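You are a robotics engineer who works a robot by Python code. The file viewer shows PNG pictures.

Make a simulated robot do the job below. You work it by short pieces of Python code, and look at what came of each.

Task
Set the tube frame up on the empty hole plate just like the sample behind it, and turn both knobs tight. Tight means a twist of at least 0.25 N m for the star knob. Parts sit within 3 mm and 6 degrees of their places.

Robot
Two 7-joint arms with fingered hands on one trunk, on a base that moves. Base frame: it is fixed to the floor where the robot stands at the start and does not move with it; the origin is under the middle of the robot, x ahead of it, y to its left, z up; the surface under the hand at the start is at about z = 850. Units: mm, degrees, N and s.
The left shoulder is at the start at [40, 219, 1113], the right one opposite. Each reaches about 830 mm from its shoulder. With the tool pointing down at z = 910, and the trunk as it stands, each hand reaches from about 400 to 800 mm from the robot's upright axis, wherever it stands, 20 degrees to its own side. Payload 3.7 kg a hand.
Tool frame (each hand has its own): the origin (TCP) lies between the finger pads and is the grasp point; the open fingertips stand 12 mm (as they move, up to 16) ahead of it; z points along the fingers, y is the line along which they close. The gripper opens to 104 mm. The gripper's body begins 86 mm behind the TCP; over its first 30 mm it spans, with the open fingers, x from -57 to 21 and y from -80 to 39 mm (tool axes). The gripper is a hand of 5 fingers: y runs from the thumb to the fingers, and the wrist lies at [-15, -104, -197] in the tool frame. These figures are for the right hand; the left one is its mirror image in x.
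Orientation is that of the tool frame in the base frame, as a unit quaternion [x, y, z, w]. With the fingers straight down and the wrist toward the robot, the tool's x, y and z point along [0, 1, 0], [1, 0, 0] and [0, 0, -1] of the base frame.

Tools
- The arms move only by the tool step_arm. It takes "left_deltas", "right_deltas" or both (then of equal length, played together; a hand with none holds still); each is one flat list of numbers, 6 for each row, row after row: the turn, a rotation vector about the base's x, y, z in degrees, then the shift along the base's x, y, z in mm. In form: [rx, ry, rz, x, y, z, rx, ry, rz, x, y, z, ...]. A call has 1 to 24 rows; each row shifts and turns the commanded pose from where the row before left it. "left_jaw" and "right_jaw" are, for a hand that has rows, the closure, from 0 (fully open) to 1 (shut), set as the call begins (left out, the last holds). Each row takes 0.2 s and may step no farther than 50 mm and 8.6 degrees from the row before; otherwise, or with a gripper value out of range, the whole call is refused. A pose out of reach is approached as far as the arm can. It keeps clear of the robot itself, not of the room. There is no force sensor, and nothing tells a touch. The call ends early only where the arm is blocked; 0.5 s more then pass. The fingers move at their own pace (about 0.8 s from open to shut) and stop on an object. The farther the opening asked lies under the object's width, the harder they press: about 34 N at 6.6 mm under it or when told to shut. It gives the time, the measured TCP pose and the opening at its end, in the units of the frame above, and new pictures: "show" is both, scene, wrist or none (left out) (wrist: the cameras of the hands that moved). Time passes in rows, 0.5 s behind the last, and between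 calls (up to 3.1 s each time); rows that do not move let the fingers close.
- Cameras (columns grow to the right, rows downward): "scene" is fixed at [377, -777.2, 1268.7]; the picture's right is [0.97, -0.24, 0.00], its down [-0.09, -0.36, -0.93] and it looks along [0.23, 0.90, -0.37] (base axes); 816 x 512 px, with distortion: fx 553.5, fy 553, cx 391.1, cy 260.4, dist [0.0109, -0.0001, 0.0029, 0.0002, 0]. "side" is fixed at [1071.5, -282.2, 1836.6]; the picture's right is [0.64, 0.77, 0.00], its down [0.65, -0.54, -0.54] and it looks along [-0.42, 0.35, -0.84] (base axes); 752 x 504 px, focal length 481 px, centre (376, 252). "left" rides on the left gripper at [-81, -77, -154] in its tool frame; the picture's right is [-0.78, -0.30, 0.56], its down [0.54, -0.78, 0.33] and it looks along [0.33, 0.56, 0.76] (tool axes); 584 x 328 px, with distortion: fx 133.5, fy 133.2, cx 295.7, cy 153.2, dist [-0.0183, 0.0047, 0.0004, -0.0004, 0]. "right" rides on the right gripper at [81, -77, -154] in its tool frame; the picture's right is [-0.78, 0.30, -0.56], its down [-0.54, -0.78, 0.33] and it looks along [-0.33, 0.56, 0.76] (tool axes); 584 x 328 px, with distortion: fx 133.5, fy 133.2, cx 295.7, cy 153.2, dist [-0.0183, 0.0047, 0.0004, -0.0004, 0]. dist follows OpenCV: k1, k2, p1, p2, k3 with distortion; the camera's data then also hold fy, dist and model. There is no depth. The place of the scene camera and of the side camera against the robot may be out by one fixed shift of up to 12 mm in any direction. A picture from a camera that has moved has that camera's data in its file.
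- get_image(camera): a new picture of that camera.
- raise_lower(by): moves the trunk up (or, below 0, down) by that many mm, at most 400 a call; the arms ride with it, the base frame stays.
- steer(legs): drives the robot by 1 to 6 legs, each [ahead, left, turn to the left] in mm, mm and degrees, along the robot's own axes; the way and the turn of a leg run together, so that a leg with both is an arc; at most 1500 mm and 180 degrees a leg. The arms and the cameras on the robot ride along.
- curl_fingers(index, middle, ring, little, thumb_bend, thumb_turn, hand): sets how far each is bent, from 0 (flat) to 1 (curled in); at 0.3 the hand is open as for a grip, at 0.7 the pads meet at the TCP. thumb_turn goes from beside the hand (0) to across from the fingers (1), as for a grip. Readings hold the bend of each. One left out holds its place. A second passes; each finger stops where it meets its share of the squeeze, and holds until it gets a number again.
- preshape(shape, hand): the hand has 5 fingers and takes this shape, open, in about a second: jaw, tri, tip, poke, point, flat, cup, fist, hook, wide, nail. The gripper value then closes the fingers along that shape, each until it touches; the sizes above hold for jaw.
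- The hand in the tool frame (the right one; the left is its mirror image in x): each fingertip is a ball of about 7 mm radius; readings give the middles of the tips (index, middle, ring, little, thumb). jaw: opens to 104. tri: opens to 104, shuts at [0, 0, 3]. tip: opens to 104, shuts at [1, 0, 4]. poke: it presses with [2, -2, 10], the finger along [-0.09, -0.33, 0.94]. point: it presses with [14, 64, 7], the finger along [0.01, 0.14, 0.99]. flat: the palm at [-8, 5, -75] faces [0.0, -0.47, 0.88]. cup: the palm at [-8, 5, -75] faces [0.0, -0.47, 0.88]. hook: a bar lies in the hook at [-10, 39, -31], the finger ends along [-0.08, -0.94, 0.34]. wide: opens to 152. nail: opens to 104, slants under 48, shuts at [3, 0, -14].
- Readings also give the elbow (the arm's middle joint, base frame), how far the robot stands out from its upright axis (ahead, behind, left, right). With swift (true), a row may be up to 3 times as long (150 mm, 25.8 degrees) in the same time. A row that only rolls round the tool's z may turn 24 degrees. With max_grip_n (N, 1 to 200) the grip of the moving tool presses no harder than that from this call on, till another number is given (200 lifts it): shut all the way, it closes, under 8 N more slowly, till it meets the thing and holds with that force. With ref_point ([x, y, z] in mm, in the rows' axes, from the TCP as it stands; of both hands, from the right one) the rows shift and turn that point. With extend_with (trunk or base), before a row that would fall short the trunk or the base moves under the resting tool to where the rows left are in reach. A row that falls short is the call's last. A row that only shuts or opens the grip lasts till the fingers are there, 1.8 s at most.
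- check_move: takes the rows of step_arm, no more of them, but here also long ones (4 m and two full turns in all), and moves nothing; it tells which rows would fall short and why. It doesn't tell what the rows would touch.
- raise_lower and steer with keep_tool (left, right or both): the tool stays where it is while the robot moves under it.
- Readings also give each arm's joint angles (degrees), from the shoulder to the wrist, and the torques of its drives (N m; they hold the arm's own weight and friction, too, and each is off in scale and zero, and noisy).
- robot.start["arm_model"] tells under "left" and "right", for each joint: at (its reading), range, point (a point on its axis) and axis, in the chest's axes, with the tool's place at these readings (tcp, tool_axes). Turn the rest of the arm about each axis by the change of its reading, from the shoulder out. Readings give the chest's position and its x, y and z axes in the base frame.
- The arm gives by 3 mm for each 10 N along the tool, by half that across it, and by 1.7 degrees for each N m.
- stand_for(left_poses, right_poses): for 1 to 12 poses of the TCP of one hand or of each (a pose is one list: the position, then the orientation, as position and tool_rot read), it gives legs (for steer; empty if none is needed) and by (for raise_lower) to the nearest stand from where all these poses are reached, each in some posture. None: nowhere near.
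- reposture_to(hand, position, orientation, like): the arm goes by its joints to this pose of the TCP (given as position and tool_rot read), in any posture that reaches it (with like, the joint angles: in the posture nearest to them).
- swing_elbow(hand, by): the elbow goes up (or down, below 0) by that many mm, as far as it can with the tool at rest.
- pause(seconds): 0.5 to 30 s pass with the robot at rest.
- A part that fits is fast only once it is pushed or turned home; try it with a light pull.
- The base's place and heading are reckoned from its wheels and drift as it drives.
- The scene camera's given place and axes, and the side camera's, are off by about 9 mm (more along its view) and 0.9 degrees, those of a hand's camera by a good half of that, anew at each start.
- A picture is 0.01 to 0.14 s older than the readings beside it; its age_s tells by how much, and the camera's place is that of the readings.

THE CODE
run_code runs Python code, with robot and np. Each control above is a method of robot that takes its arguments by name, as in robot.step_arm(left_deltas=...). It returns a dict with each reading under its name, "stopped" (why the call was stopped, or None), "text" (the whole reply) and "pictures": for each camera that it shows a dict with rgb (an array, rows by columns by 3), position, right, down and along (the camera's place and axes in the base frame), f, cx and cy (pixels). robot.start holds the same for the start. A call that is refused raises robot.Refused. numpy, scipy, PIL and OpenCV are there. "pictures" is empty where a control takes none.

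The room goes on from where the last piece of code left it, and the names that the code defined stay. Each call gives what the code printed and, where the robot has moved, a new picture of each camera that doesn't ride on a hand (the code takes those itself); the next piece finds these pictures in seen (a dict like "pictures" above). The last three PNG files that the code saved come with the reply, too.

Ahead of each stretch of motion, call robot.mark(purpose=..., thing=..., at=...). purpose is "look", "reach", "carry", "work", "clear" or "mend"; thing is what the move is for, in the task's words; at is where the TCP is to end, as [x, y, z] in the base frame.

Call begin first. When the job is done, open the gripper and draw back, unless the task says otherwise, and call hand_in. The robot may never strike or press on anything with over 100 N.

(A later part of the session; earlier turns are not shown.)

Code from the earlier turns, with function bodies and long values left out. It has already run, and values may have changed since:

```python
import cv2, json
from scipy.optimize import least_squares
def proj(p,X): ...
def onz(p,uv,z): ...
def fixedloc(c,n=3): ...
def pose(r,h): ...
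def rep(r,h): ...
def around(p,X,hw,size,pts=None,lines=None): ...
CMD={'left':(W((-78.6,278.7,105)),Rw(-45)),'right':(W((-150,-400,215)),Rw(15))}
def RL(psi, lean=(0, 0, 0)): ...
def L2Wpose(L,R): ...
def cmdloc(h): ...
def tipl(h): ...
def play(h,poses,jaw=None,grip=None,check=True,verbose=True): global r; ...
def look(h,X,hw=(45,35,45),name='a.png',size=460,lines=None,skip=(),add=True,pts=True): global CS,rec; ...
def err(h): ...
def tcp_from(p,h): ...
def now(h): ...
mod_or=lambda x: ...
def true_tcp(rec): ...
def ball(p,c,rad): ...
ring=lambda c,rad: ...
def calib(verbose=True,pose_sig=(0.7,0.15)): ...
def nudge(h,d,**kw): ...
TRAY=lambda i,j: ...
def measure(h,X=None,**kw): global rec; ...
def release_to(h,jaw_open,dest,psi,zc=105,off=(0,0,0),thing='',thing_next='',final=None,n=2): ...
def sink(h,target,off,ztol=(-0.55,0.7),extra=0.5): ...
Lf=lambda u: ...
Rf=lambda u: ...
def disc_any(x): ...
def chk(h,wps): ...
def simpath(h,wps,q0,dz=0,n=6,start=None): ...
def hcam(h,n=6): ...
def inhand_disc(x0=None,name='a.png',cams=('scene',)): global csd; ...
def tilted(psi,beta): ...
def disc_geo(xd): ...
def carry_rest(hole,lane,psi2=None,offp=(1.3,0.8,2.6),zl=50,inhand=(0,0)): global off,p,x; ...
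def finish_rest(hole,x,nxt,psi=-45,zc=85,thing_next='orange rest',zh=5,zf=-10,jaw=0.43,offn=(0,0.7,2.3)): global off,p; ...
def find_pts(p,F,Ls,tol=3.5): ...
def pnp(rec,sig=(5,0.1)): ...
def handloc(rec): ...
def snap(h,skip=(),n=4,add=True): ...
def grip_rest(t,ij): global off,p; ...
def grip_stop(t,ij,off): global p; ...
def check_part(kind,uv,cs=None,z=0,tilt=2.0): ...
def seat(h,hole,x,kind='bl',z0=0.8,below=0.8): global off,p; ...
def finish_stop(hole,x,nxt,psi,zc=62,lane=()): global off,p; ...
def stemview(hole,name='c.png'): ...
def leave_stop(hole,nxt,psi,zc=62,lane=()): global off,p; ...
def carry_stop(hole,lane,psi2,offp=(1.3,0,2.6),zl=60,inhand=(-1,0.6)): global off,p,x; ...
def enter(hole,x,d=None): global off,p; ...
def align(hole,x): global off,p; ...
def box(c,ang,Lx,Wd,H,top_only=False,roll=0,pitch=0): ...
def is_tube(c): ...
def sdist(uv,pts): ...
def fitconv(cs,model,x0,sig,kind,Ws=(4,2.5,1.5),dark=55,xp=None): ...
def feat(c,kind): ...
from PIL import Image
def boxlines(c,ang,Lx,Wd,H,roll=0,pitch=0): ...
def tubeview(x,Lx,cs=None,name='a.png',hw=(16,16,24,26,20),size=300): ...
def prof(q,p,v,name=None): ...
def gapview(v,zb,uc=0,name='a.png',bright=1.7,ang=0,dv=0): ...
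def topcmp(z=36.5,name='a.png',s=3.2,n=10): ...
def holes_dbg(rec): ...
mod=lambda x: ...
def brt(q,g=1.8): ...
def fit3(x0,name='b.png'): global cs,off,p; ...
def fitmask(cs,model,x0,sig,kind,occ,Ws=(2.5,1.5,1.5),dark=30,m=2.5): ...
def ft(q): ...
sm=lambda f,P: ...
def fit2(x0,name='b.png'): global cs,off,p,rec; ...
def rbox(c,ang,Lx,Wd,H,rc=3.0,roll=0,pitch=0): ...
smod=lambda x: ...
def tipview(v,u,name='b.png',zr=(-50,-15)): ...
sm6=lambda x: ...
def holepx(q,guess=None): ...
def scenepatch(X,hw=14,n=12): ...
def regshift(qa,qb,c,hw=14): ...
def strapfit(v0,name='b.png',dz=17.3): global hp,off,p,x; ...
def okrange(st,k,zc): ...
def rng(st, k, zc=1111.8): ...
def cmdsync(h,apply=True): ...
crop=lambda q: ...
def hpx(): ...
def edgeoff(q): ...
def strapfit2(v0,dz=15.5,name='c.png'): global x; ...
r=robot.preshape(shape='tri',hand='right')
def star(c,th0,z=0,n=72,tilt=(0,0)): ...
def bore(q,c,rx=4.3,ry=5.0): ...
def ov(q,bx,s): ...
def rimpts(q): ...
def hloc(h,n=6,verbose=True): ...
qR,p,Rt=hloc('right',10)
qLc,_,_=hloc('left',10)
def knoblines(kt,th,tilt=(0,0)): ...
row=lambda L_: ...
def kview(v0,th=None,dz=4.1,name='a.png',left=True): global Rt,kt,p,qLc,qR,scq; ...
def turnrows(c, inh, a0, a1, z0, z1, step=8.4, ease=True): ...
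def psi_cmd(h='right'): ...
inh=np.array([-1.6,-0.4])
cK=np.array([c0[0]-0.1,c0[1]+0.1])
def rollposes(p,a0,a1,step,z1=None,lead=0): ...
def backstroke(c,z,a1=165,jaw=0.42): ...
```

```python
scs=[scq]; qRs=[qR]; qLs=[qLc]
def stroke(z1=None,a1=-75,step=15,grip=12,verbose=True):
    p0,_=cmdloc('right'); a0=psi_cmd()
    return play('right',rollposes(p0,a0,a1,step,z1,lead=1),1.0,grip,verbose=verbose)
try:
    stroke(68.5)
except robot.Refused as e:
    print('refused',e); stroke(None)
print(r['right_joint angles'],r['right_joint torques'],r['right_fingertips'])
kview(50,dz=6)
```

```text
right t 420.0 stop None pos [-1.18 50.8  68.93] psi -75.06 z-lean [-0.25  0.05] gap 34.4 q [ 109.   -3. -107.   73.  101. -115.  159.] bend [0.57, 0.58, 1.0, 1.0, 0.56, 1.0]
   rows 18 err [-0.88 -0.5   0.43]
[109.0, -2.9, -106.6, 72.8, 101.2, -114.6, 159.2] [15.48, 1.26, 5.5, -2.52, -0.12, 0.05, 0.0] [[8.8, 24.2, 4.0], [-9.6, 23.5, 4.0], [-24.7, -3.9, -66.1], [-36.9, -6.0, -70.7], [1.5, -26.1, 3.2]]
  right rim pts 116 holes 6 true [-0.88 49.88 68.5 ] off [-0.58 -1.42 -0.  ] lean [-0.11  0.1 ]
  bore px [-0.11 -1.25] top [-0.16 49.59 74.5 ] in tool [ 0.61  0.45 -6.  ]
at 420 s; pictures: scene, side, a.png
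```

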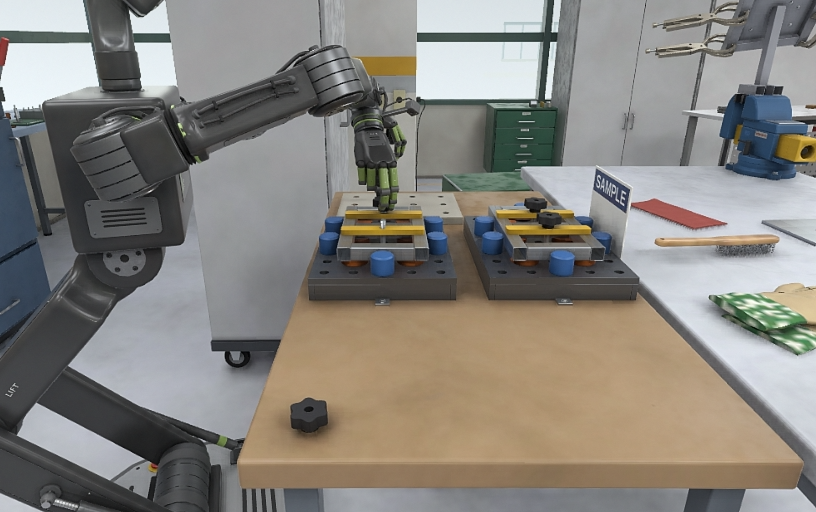

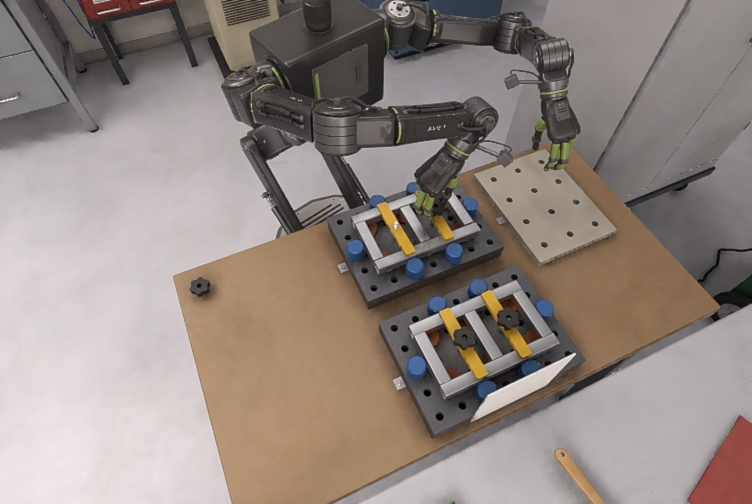

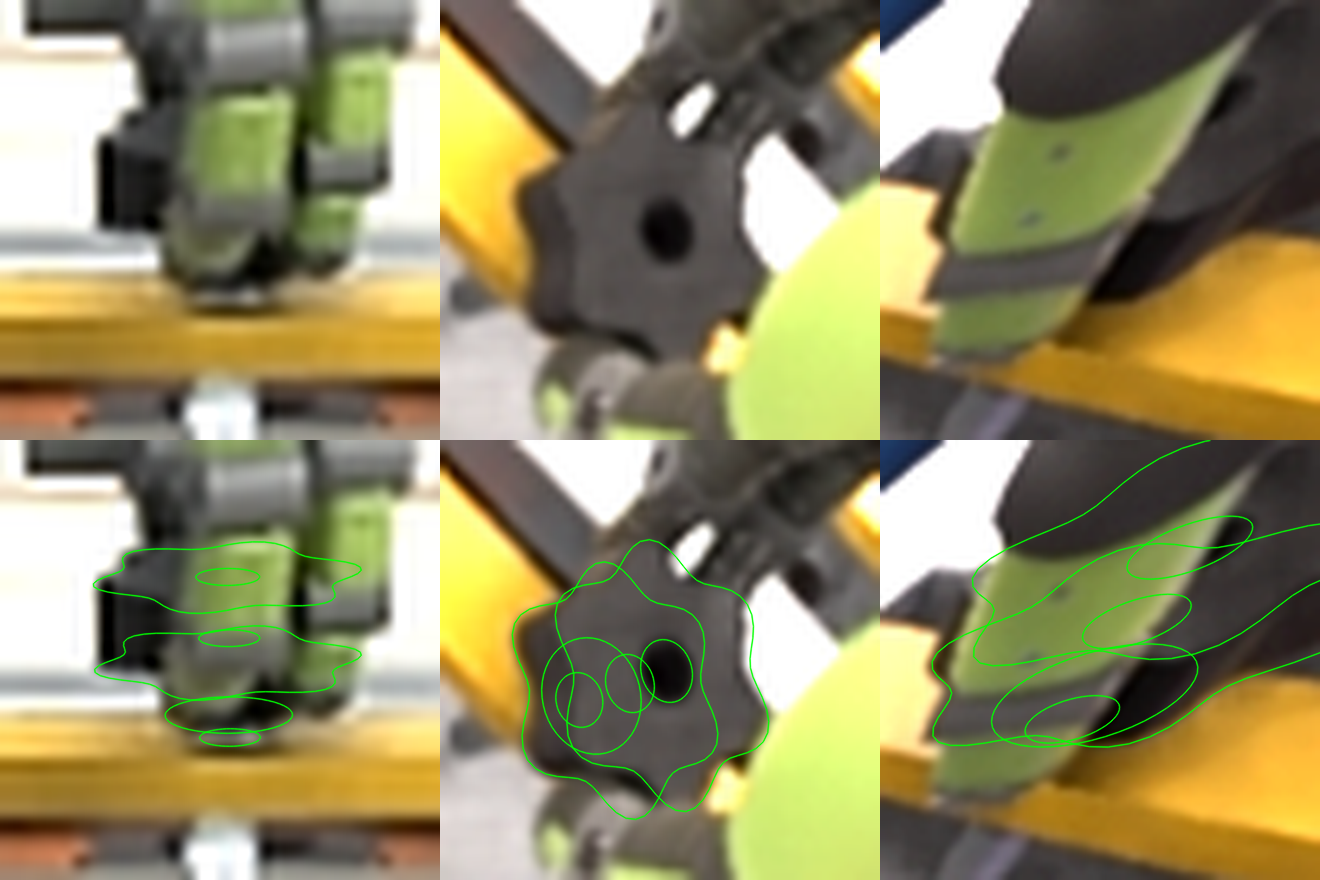

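```python
backstroke((-0.3,51.3),68.5)
kview(50,dz=6)
scs.append(scq); qRs.append(qR); qLs.append(qLc)
def kdrop(v0,qa,qb,z=70):
    c=proj(qa,np.array([[0,v0,z]],float))[0]; dzp=proj(qa,np.array([[0,v0,z-1]],float))[0]-c
    g=lambda q:cv2.GaussianBlur(q['rgb'].astype(np.float32).mean(2),(0,0),0.5)
    fa,fb=g(qa),g(qb); t=proj(qa,np.array([[0,v0,z+7]],float))[0]
    ys,xs=np.mgrid[-5:3,-8:9]; P=np.c_[xs.ravel()+t[0],ys.ravel()+t[1]]
    s=least_squares(lambda v:(sm(fb,P+v[:2])*v[2]+v[3]-sm(fa,P))/3,[0.01,0.01,1,0],loss='soft_l1'); return s.x[:2], s.x[1]/dzp[1]
print(kdrop(50,scs[-2],scs[-1]))
Image.fromarray(np.hstack([around(brt(q,1.7),(0,50,60),20,500,None,None) for q in scs])).save('b.png')
```

```text
right t 424.4 stop None pos [-0.78 50.07 69.23] psi 164.78 z-lean [0.16 0.16] gap 60.8 q [  94.   12.  -87.   59.  128. -101.  -96.] bend [0.47, 0.47, 0.95, 0.97, 0.47, 0.99]
   rows 14 err [-0.48 -1.23  0.73]
  right rim pts 128 holes 8 true [-0.62 49.38 68.34] off [-0.32 -1.92 -0.16] lean [0.23 0.12]
  bore px [ 0.82 -0.38] top [-0.37 50.57 74.34] in tool [-1.23  0.06 -6.  ]
(array([-0.12,  0.41]), np.float64(0.8409915623638246))
at 424 s; pictures: scene, side, a.png, b.png
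```

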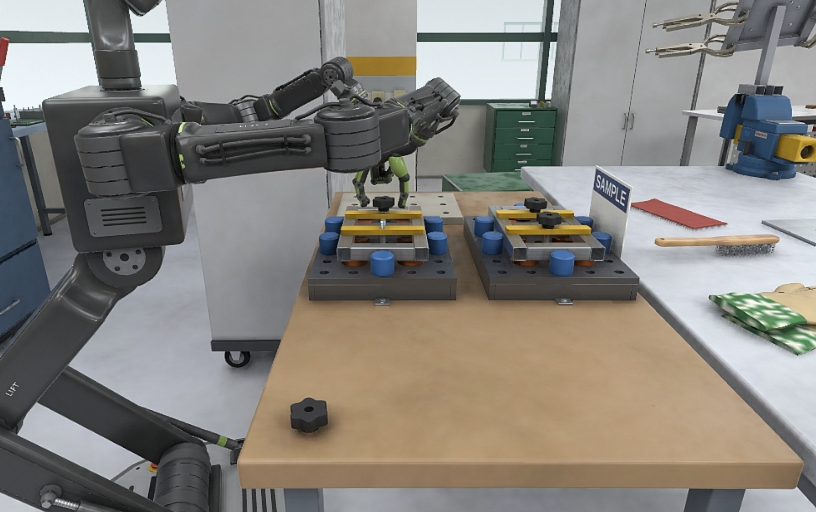

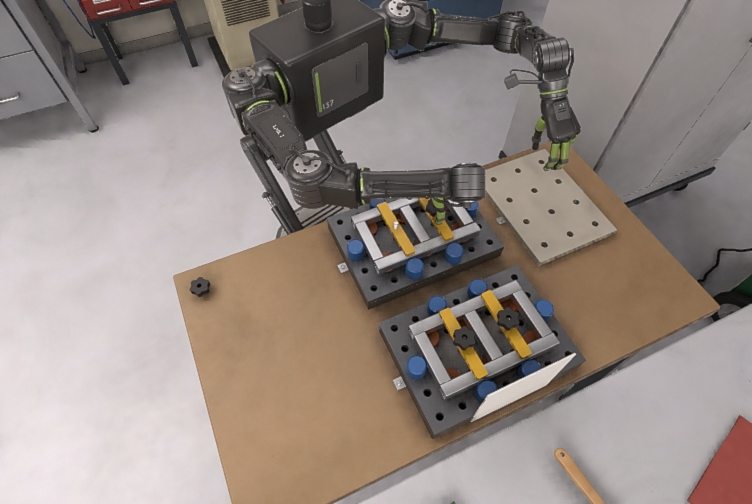

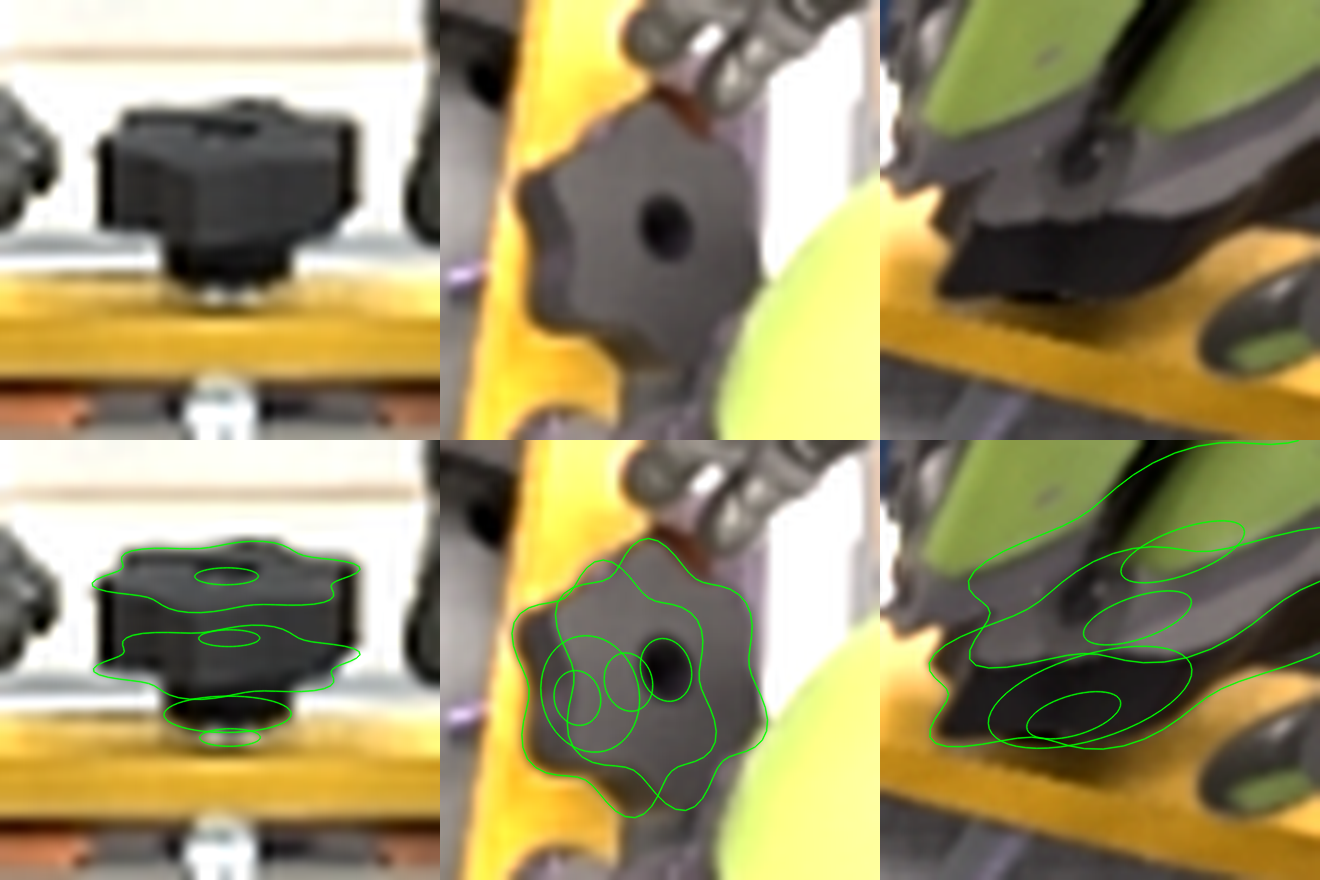

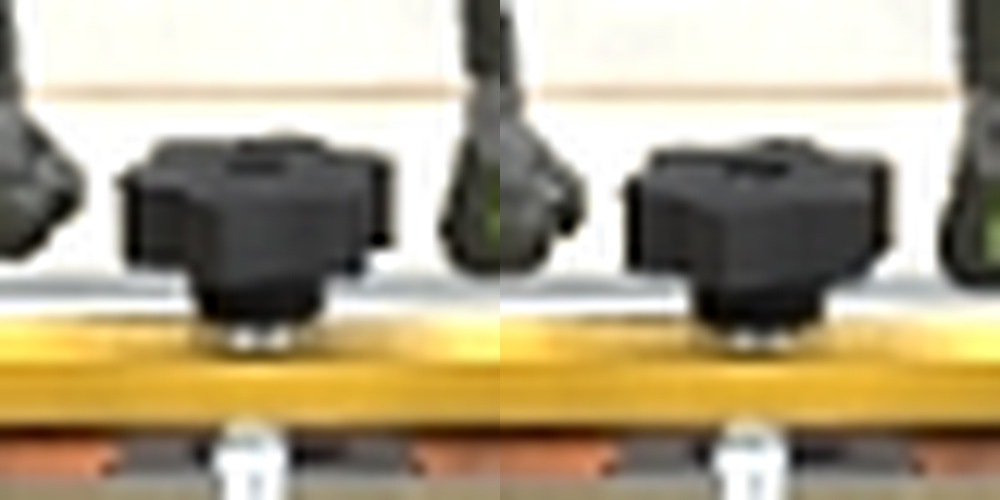

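```python
z=68.5
for i in range(2):
    z-=0.9
    stroke(z); print('   tq',r['right_joint torques'],r['right_fingertips'][:2],r['right_fingertips'][4])
    backstroke((-0.3,51.3),z)
    kview(50,dz=6.3)
    scs.append(scq); qRs.append(qR); qLs.append(qLc)
    print(kdrop(50,scs[-2],scs[-1],69),kdrop(50,scs[0],scs[-1],70))
Image.fromarray(np.vstack([np.hstack([around(brt(q,1.7),(0,50,60),20,330,None,None) for q in scs]),np.hstack([around(brt(q,2.2),(0,50,55),34,330,None,None) for q in qLs])])).save('b.png')
```

```text
right t 429.4 stop None pos [ 0.3  50.66 66.93] psi -74.95 z-lean [0.11 0.03] gap 33.5 q [ 109.   -3. -107.   73.  101. -114.  159.] bend [0.57, 0.58, 1.0, 1.0, 0.56, 1.0]
   rows 18 err [ 0.6  -0.64 -0.67]
   tq [14.94, 0.6, 5.67, -2.87, -0.09, 0.05, 0.05] [[9.4, 23.7, 3.8], [-9.0, 22.4, 4.5]] [1.3, -26.1, 2.7]
right t 433.6 stop None pos [-0.77 52.04 68.33] psi 164.88 z-lean [ 0.16 -0.  ] gap 61.0 q [  95.   11.  -88.   58.  129. -102.  -97.] bend [0.46, 0.47, 0.95, 0.96, 0.47, 0.99]
   rows 14 err [-0.47  0.74  0.73]
  right rim pts 127 holes 8 true [-0.66 50.64 67.87] off [-0.36 -0.66  0.27] lean [0.12 0.03]
  bore px [ 0.01 -0.44] top [-0.08 50.28 74.17] in tool [ 0.19 -0.67 -6.3 ]
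(array([0.17, 0.17]), np.float64(0.361992721145608)) (array([0.36, 0.65]), np.float64(1.3427603256150635))
right t 438.8 stop None pos [ 0.57 51.25 65.53] psi -75.18 z-lean [-0.06  0.22] gap 33.2 q [ 110.   -3. -107.   73.  102. -114.  159.] bend [0.57, 0.58, 1.0, 1.0, 0.55, 1.0]
   rows 18 err [ 0.87 -0.05 -1.17]
   tq [14.46, 0.69, 5.15, -3.31, -0.37, 0.28, 0.05] [[9.3, 22.3, 4.5], [-9.7, 23.4, 4.3]] [0.3, -25.8, 3.2]
right t 443.0 stop None pos [-1.47 51.14 66.73] psi 164.94 z-lean [-0.16  0.  ] gap 60.9 q [  93.   11.  -85.   59.  126. -103.  -96.] bend [0.47, 0.47, 0.95, 0.96, 0.47, 1.0]
   rows 14 err [-1.17 -0.16  0.03]
  right rim pts 127 holes 8 true [-0.82 50.3  65.37] off [-0.52 -1.   -1.33] lean [0.   0.05]
  bore px [ 0.77 -0.38] top [-0.45 51.21 71.67] in tool [-0.99 -0.13 -6.3 ]
(array([0.01, 0.33]), np.float64(0.6877326462641232)) (array([0.35, 1.33]), np.float64(2.7479741486469274))
at 443 s; pictures: scene, side, a.png, b.png
```

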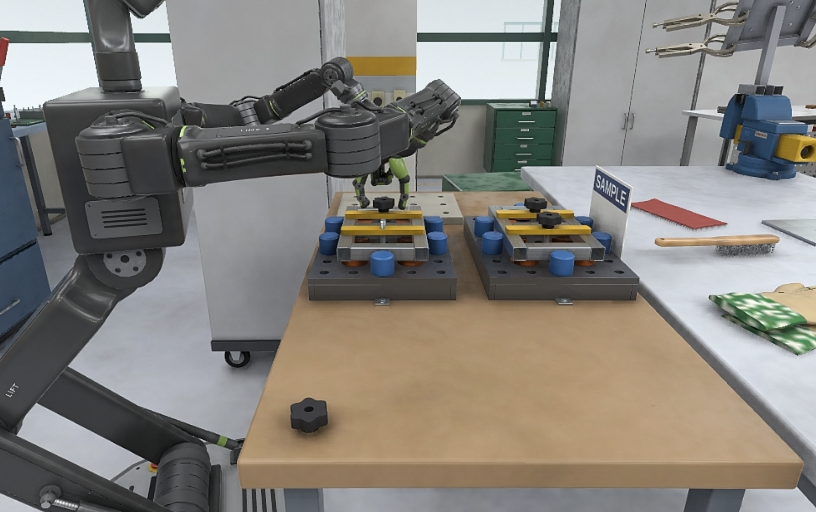

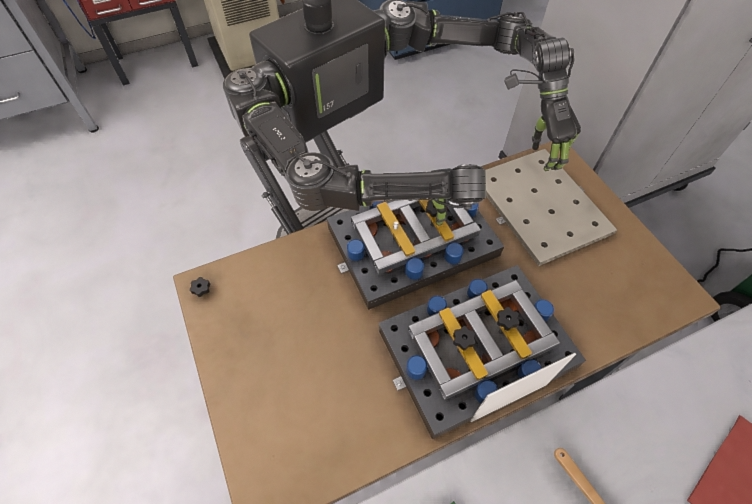

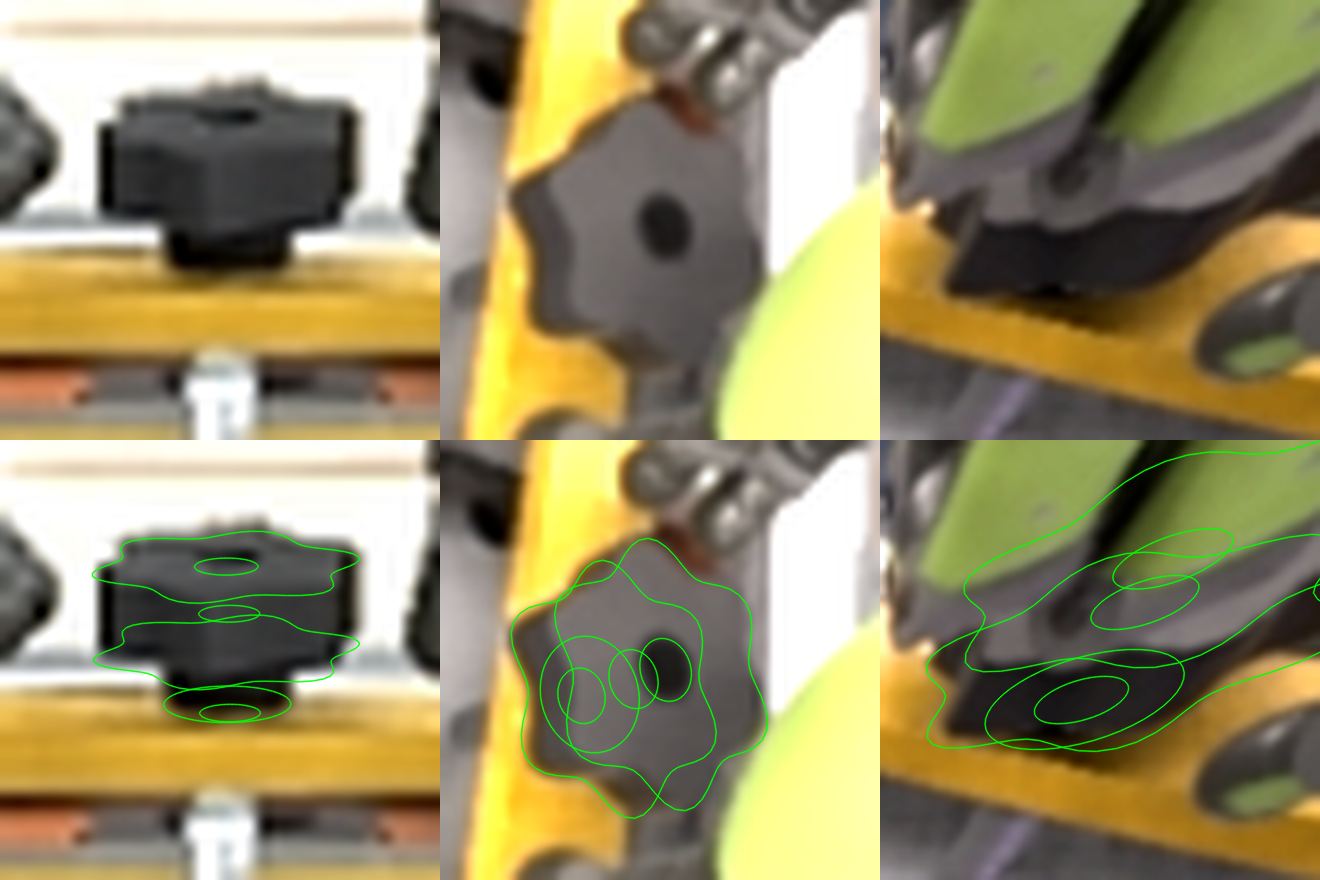

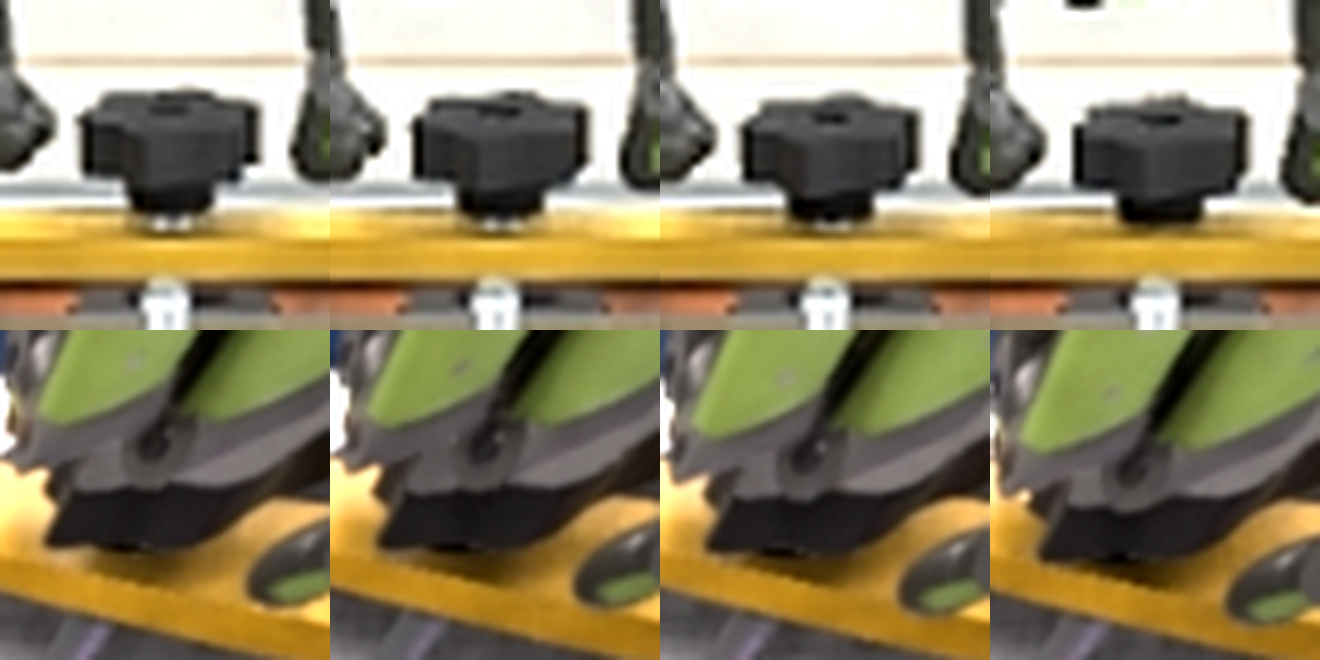

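```python
g=robot.get_image(camera='right'); print(g.keys()); print(g['text'][:600])
sd=fixedloc('side',10)
ims=[around(brt(scq,1.7),(0,50,55),20,440,None,None),around(brt(scq,1.7),(305,50,55),20,440,None,None),around(brt(scq,1.7),(305,-50,55),20,440,None,None)]
ims2=[around(brt(scq,1.7),(c[0],c[1],55),20,440,None,knoblines(np.array([c[0],c[1],zz]),0)) for c,zz in [((0,50),73.2),((305,50),71),((305,-50),71)]]
Image.fromarray(np.vstack([np.hstack(ims),np.hstack(ims2)])).save('b.png')
```

```text
dict_keys(['stopped', 'text', 'taken', 'pictures'])
taken
at 443 s; pictures: b.png
```

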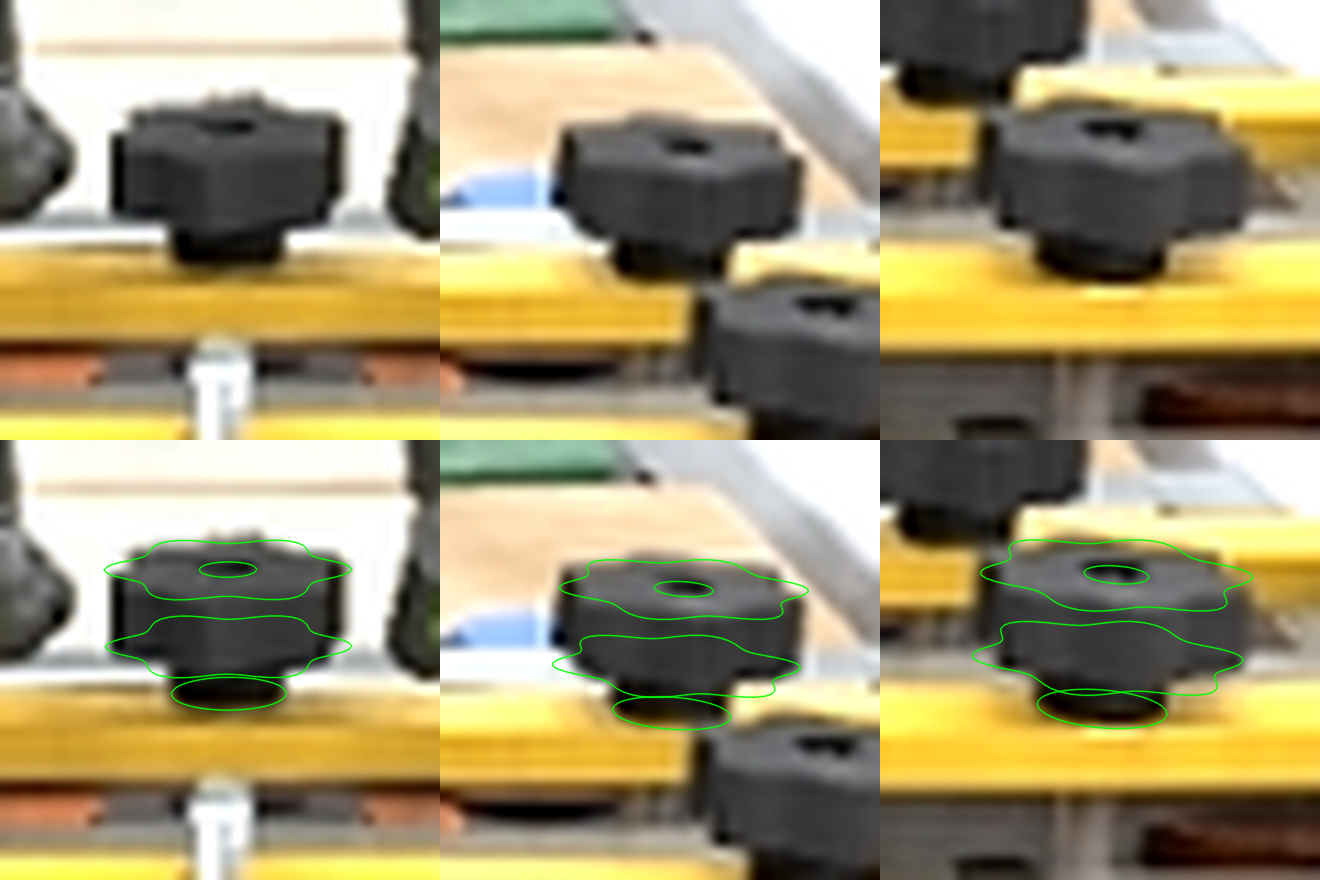

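```python
def kangle(q,v0,z,name=None,c0=None):
    c0=np.array([0,v0,z],float) if c0 is None else c0
    hk=bore(q,c0,4.8,5.5); c=onz(q,hk[None],z)[0]
    f=cv2.GaussianBlur(np.log(q['rgb'].astype(np.float32).mean(2)+8),(0,0),0.6)
    a=np.radians(np.arange(0,360,3.)); sc=[]; ths=np.arange(0,60,0.5)
    for th in ths:
        rr=20.2+2.3*np.cos(6*(a-np.radians(th)))
        P=lambda d:proj(q,np.c_[c[0]+(rr+d)*np.cos(a),c[1]+(rr+d)*np.sin(a),np.full(len(a),z)])
        sc.append(np.minimum(np.abs(sm(f,P(1.0))-sm(f,P(-1.0))),0.35).mean())
    sc=np.array(sc); m=(sc*np.exp(1j*np.radians(ths)*6)).sum(); th=np.degrees(np.angle(m))/6%60
    return round(th,1),round(ths[sc.argmax()],1),c.round(2)
out=[]
for q,zz in zip(qRs,(76,75.1,74.3,73.4)):
    k=kangle(q,50,zz); print(k); out.append(around(brt(q,2),k[2],26,330,None,[star(k[2],k[0])]))
Image.fromarray(np.hstack(out)).save('b.png')
```

```text
(np.float64(12.5), np.float64(14.0), array([-0.49, 49.96, 76.  ]))
(np.float64(16.4), np.float64(16.0), array([-0.11, 50.06, 75.1 ]))
(np.float64(13.9), np.float64(14.5), array([-0.03, 50.19, 74.3 ]))
(np.float64(20.7), np.float64(19.5), array([ 0.16, 50.05, 73.4 ]))
at 443 s; pictures: b.png
```

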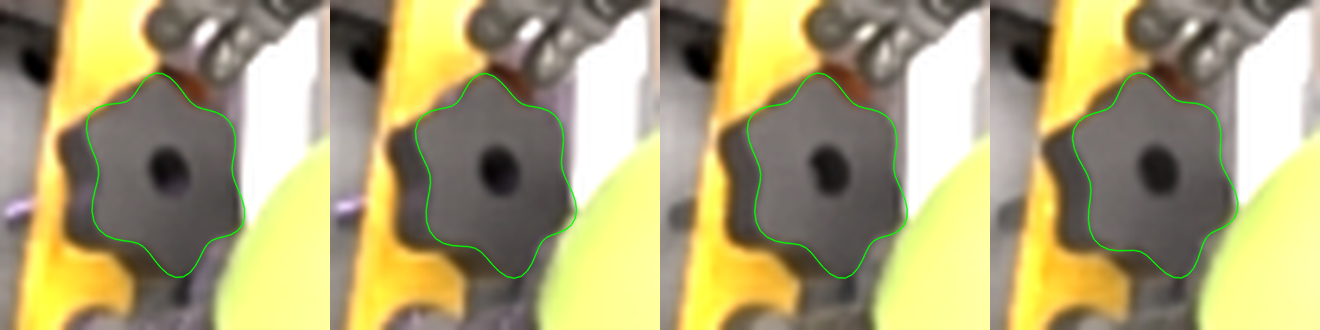

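```python
def kstate(v0,z,name=None):
    global qR,p,Rt
    qR,p,Rt=hloc('right',6,False); k=kangle(qR,v0,z); ps=np.degrees(np.arctan2(Rt[1,1],Rt[0,1])); pm=pose(r,'right')[1]
    print('   knob th',k[0],k[1],'centre',k[2],'| hand true',p.round(1),'psi %.2f'%ps,'cmd %.1f'%psi_cmd(),'| in hand %.1f'%((k[0]-ps)%60),'tq',r['right_joint torques'][4:],'tips',r['right_fingertips'][:2],r['right_fingertips'][4])
    return k,around(brt(qR,2),k[2],26,330,None,[star(k[2],k[0])])
ims=[kstate(50,73.4)[1]]
stroke(66.6)
ims.append(kstate(50,72.5)[1])
Image.fromarray(np.hstack(ims)).save('b.png')
```

```text
knob th 20.6 20.0 centre [ 0.16 50.07 73.4 ] | hand true [-0.8 50.3 65.4] psi 165.12 cmd 165.0 | in hand 35.5 tq [0.61, -0.12, 0.02] tips [[9.2, 37.0, 3.6], [-8.9, 37.2, 3.9]] [0.4, -38.9, 3.1]
right t 448.1 stop None pos [-0.18 50.54 65.23] psi -75.29 z-lean [0. 0.] gap 31.7 q [ 109.   -3. -106.   73.  101. -115.  159.] bend [0.57, 0.58, 1.0, 1.0, 0.55, 1.0]
   rows 18 err [ 0.12 -0.76 -1.37]
   knob th 17.6 15.5 centre [ 0.34 50.11 72.5 ] | hand true [-0.6 49.4 64.3] psi -75.20 cmd -75.0 | in hand 32.8 tq [0.18, -0.69, -0.07] tips [[9.1, 22.9, 4.3], [-9.1, 22.5, 4.6]] [0.8, -26.6, 3.2]
at 448 s; pictures: scene, side, b.png
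```

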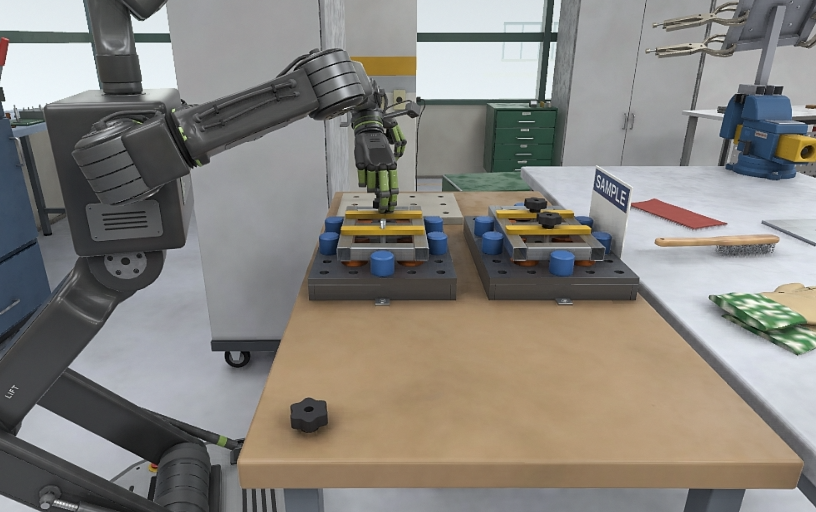

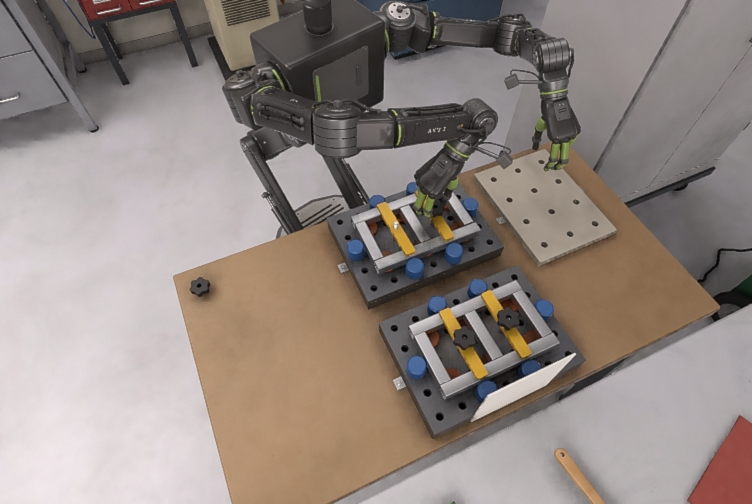

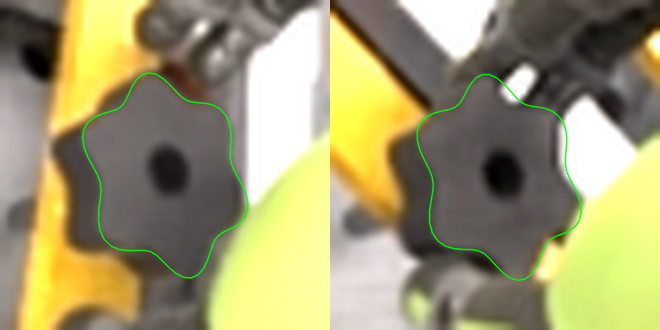

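```python
backstroke((-0.3,51.3),67.6)
k,im=kstate(50,72.5); ims=[im]; scq=fixedloc('scene',10); scs.append(scq); print(kdrop(50,scs[0],scs[-1],70))
def inhand(k): return (k[0]-np.degrees(np.arctan2(Rt[1,1],Rt[0,1])))%60
def lag():
    R_=pose(r,'right')[1]
    return None
h0=inhand(k); z=67.6; zk=72.5
for i,a1 in enumerate((85,5,-75)):
    z-=0.3; zk-=0.3
    play('right',rollposes(cmdloc('right')[0],psi_cmd(),a1,14,z,lead=1 if i==0 else 0),1.0,12)
    k,im=kstate(50,zk); ims.append(im); d=(inhand(k)-h0+30)%60-30; ps=np.degrees(np.arctan2(Rt[1,1],Rt[0,1]))
    print('  slip',d,'lag',ps-a1)
    if abs(d)>8 or ps-a1>0.6 or abs(r['right_joint torques'][6])>0.2: break
Image.fromarray(np.hstack(ims)).save('b.png')
```

```text
right t 452.4 stop None pos [-0.77 51.63 66.33] psi 165.03 z-lean [0. 0.] gap 61.2 q [  94.   11.  -86.   59.  128. -102.  -97.] bend [0.47, 0.47, 0.95, 0.96, 0.47, 0.99]
   rows 14 err [-0.47  0.33 -1.27]
   knob th 19.1 18.0 centre [-0.42 50.51 72.5 ] | hand true [-0.3 50.1 66.3] psi 165.03 cmd 165.0 | in hand 34.1 tq [0.63, -0.02, -0.02] tips [[7.7, 36.5, 3.9], [-7.7, 37.6, 4.2]] [0.0, -38.3, 2.9]
(array([1.42, 0.43]), np.float64(0.895694332711756))
right t 455.3 stop None pos [-0.46 52.02 66.03] psi 84.80 z-lean [-0.1  -0.24] gap 34.1 q [104.  34. -99. 100. 105. -50.  -6.] bend [0.57, 0.57, 1.0, 1.0, 0.58, 1.0]
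   rows 8 err [-0.16  0.72 -1.27]
   knob th 4.8 3.5 centre [ 0.84 50.25 72.2 ] | hand true [ 0.1 50.4 65.4] psi 84.81 cmd 85.0 | in hand 40.0 tq [0.48, 0.85, 0.18] tips [[9.1, 22.7, 4.0], [-9.6, 24.1, 4.0]] [-1.1, -27.1, 3.3]
  slip 5.926666982784511 lag -0.1931979778524635
right t 457.2 stop None pos [-0.45 50.37 64.83] psi 4.71 z-lean [0.04 0.25] gap 34.7 q [ 119.   17. -111.  110.   75.  -77.  105.] bend [0.57, 0.57, 1.0, 1.0, 0.57, 1.0]
   rows 7 err [-0.15 -0.93 -2.17]
   knob th 40.0 38.5 centre [-0.83 50.1  71.9 ] | hand true [ 0.1 49.6 65.2] psi 4.72 cmd 5.0 | in hand 35.3 tq [-0.21, 0.03, 0.01] tips [[8.3, 24.2, 4.7], [-9.4, 24.9, 2.6]] [-0.2, -25.8, 3.3]
  slip 1.2123216579944014 lag -0.2788526530623523
right t 459.1 stop None pos [-0.88 50.46 64.73] psi -75.18 z-lean [-0.11 -0.03] gap 33.5 q [ 109.   -3. -107.   73.  101. -115.  159.] bend [0.57, 0.57, 1.0, 1.0, 0.58, 1.0]
   rows 7 err [-0.58 -0.84 -1.97]
   knob th 19.9 21.5 centre [ 0.51 50.17 71.6 ] | hand true [-0.4 50.  64.9] psi -75.12 cmd -75.0 | in hand 35.0 tq [-0.32, -0.41, 0.0] tips [[8.3, 24.2, 4.7], [-8.6, 24.0, 4.2]] [-1.0, -25.7, 2.5]
  slip 0.9508343503731567 lag -0.11736534544111521
at 459 s; pictures: scene, side, b.png
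```

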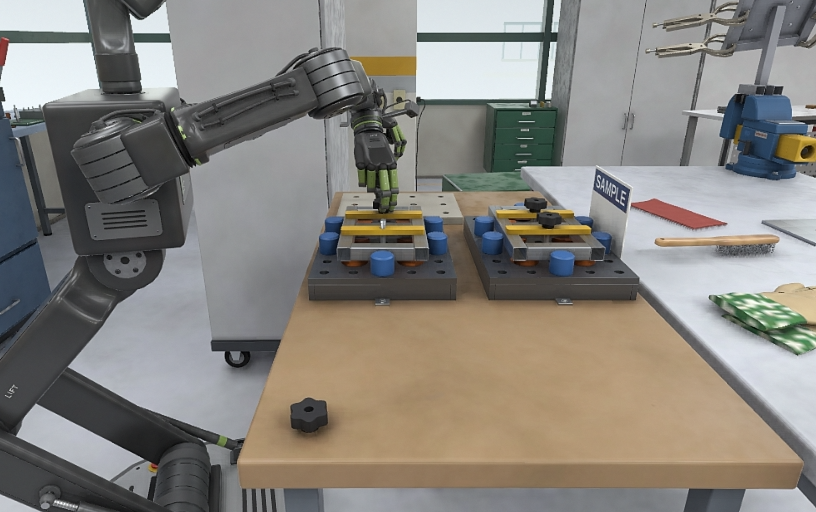

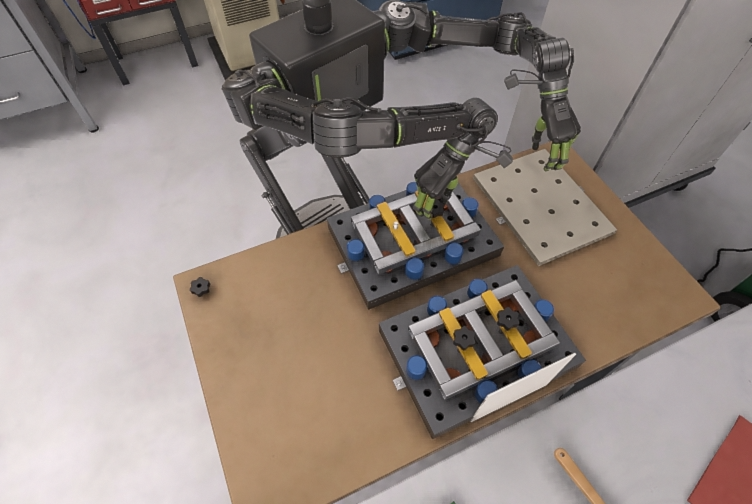

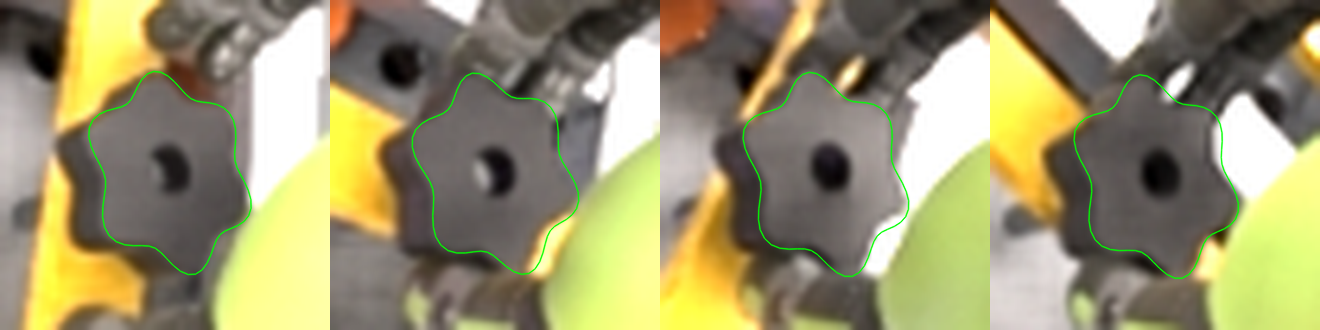

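```python
backstroke((-0.3,51.3),66.9)
k,im=kstate(50,71.6); scq=fixedloc('scene',10); scs.append(scq)
ims=[around(brt(q,1.7),(0,50,55),20,330,None,None) for q in scs[-3:]]+[around(brt(scq,1.7),(305,50,55),20,330,None,None)]
ims2=[around(brt(q,1.7),(c[0],c[1],55),20,330,None,knoblines(np.array([c[0],c[1],zz]),20)) for q,c,zz in [(scs[-3],(0,50),73.4),(scs[-2],(0,50),72.5),(scq,(0,50),71.6),(scq,(305,50),71.6)]]
Image.fromarray(np.vstack([np.hstack(ims),np.hstack(ims2)])).save('b.png')
def hubbottom(q,u0,v0):
    f=q['rgb'].astype(np.float32).mean(2); zs=np.arange(40,56,0.1); cam=q['position']; d=np.array([cam[0]-u0,cam[1]-v0]); a0=np.arctan2(d[1],d[0])
    pr=np.mean([sm(f,proj(q,np.c_[np.full(len(zs),u0+10.5*np.cos(a0+a)),np.full(len(zs),v0+10.5*np.sin(a0+a)),zs])) for a in np.linspace(-0.6,0.6,13)],0)
    lo=pr[zs>50].min(); hi=pr[(zs<47)&(zs>43)].max(); i=np.where(pr>(lo+hi)/2)[0]; i=i[zs[i]<53].max(); return round(zs[i],2)
print([hubbottom(q,0,50) for q in scs],hubbottom(scq,305,50),hubbottom(scq,305,-50))
```

```text
right t 463.3 stop None pos [-1.43 52.18 67.63] psi 165.03 z-lean [0.08 0.08] gap 61.1 q [  94.   11.  -85.   59.  128. -103.  -96.] bend [0.46, 0.46, 0.95, 0.96, 0.47, 1.0]
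   rows 14 err [-1.13  0.88  0.73]
   knob th 24.4 22.0 centre [ 0.09 49.95 71.6 ] | hand true [-1.5 49.8 66.3] psi 165.09 cmd 165.0 | in hand 39.3 tq [0.6, 0.0, 0.03] tips [[8.2, 37.0, 3.8], [-8.1, 37.4, 3.7]] [0.7, -39.4, 3.4]
[np.float64(52.0), np.float64(51.1), np.float64(50.5), np.float64(48.3), np.float64(46.9), np.float64(46.8)] 48.2 47.8
at 463 s; pictures: scene, side, b.png
```

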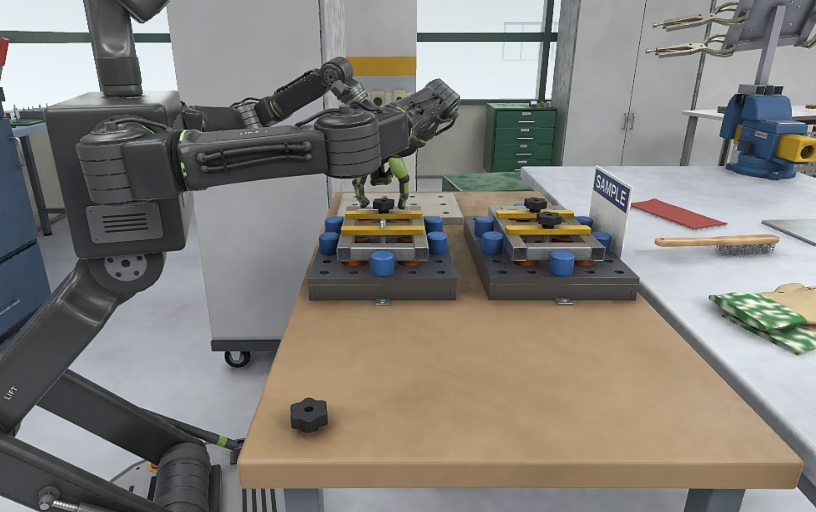

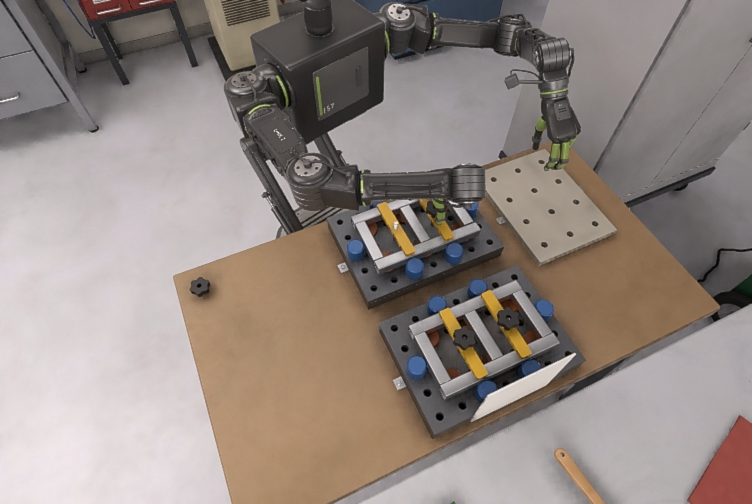

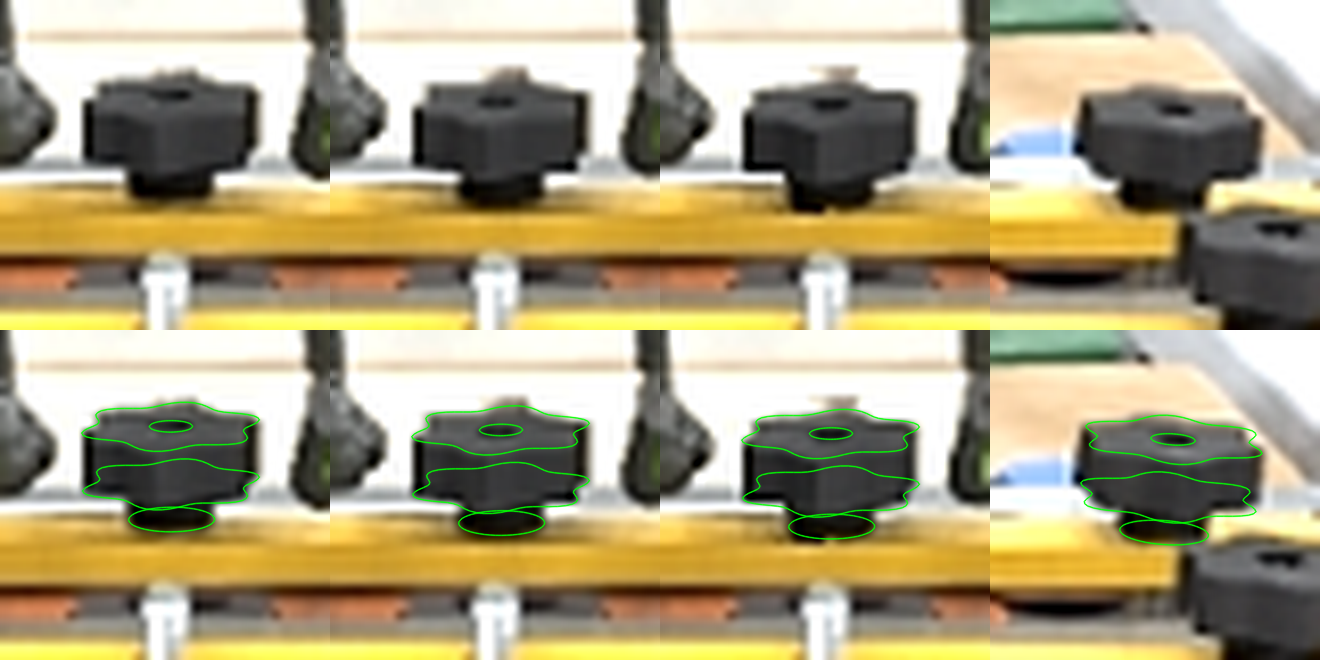

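```python
def tighten(v0,angles,z,zk,grip=20,first=True,step=12):
    global k,h0
    ims=[]
    for i,a1 in enumerate(angles):
        dz=abs(a1-psi_cmd())/360*1.4; z-=dz; zk-=dz
        play('right',rollposes(cmdloc('right')[0],psi_cmd(),a1,step,z,lead=1 if (i==0 and first) else 0),1.0,grip)
        k,im=kstate(v0,zk); ims.append(im); d=(inhand(k)-h0+30)%60-30; ps=np.degrees(np.arctan2(Rt[1,1],Rt[0,1]))
        print('  slip %.1f lag %.2f'%(d,ps-a1))
        if abs(d)>8 or ps-a1>0.4 or abs(r['right_joint torques'][6])>0.25: break
    Image.fromarray(np.hstack(ims)).save('b.png')
h0=37
tighten(50,(125,85,45,5,-35,-75),66.9,71.6)
```

```text
right t 466.0 stop None pos [-1.16 52.76 67.23] psi 125.23 z-lean [ 0.2  -0.16] gap 30.9 q [ 95.  26. -87.  80. 124. -75. -58.] bend [0.58, 0.58, 1.0, 1.0, 0.58, 1.0]
   rows 6 err [-0.86  1.46  0.49]
   knob th 50.0 54.0 centre [ 0.11 50.59 71.44] | hand true [-1.  50.  65.6] psi 125.32 cmd 125.0 | in hand 44.7 tq [0.11, 0.97, -0.04] tips [[9.6, 21.6, 3.3], [-9.3, 22.8, 4.4]] [-0.9, -26.8, 2.8]
  slip 7.7 lag 0.32
right t 467.5 stop None pos [-1.84 52.18 66.13] psi 85.14 z-lean [-0.12  0.1 ] gap 30.2 q [104.  34. -98. 100. 106. -51.  -6.] bend [0.59, 0.58, 1.0, 1.0, 0.58, 1.0]
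   rows 5 err [-1.54  0.88 -0.46]
   knob th 12.4 15.0 centre [ 0.79 49.99 71.29] | hand true [-1.5 50.7 65.3] psi 85.20 cmd 85.0 | in hand 47.2 tq [-0.4, 0.61, 0.16] tips [[8.8, 21.0, 3.2], [-9.3, 22.8, 4.4]] [-3.3, -25.6, 2.7]
  slip 10.2 lag 0.20
at 467 s; pictures: scene, side, b.png
```

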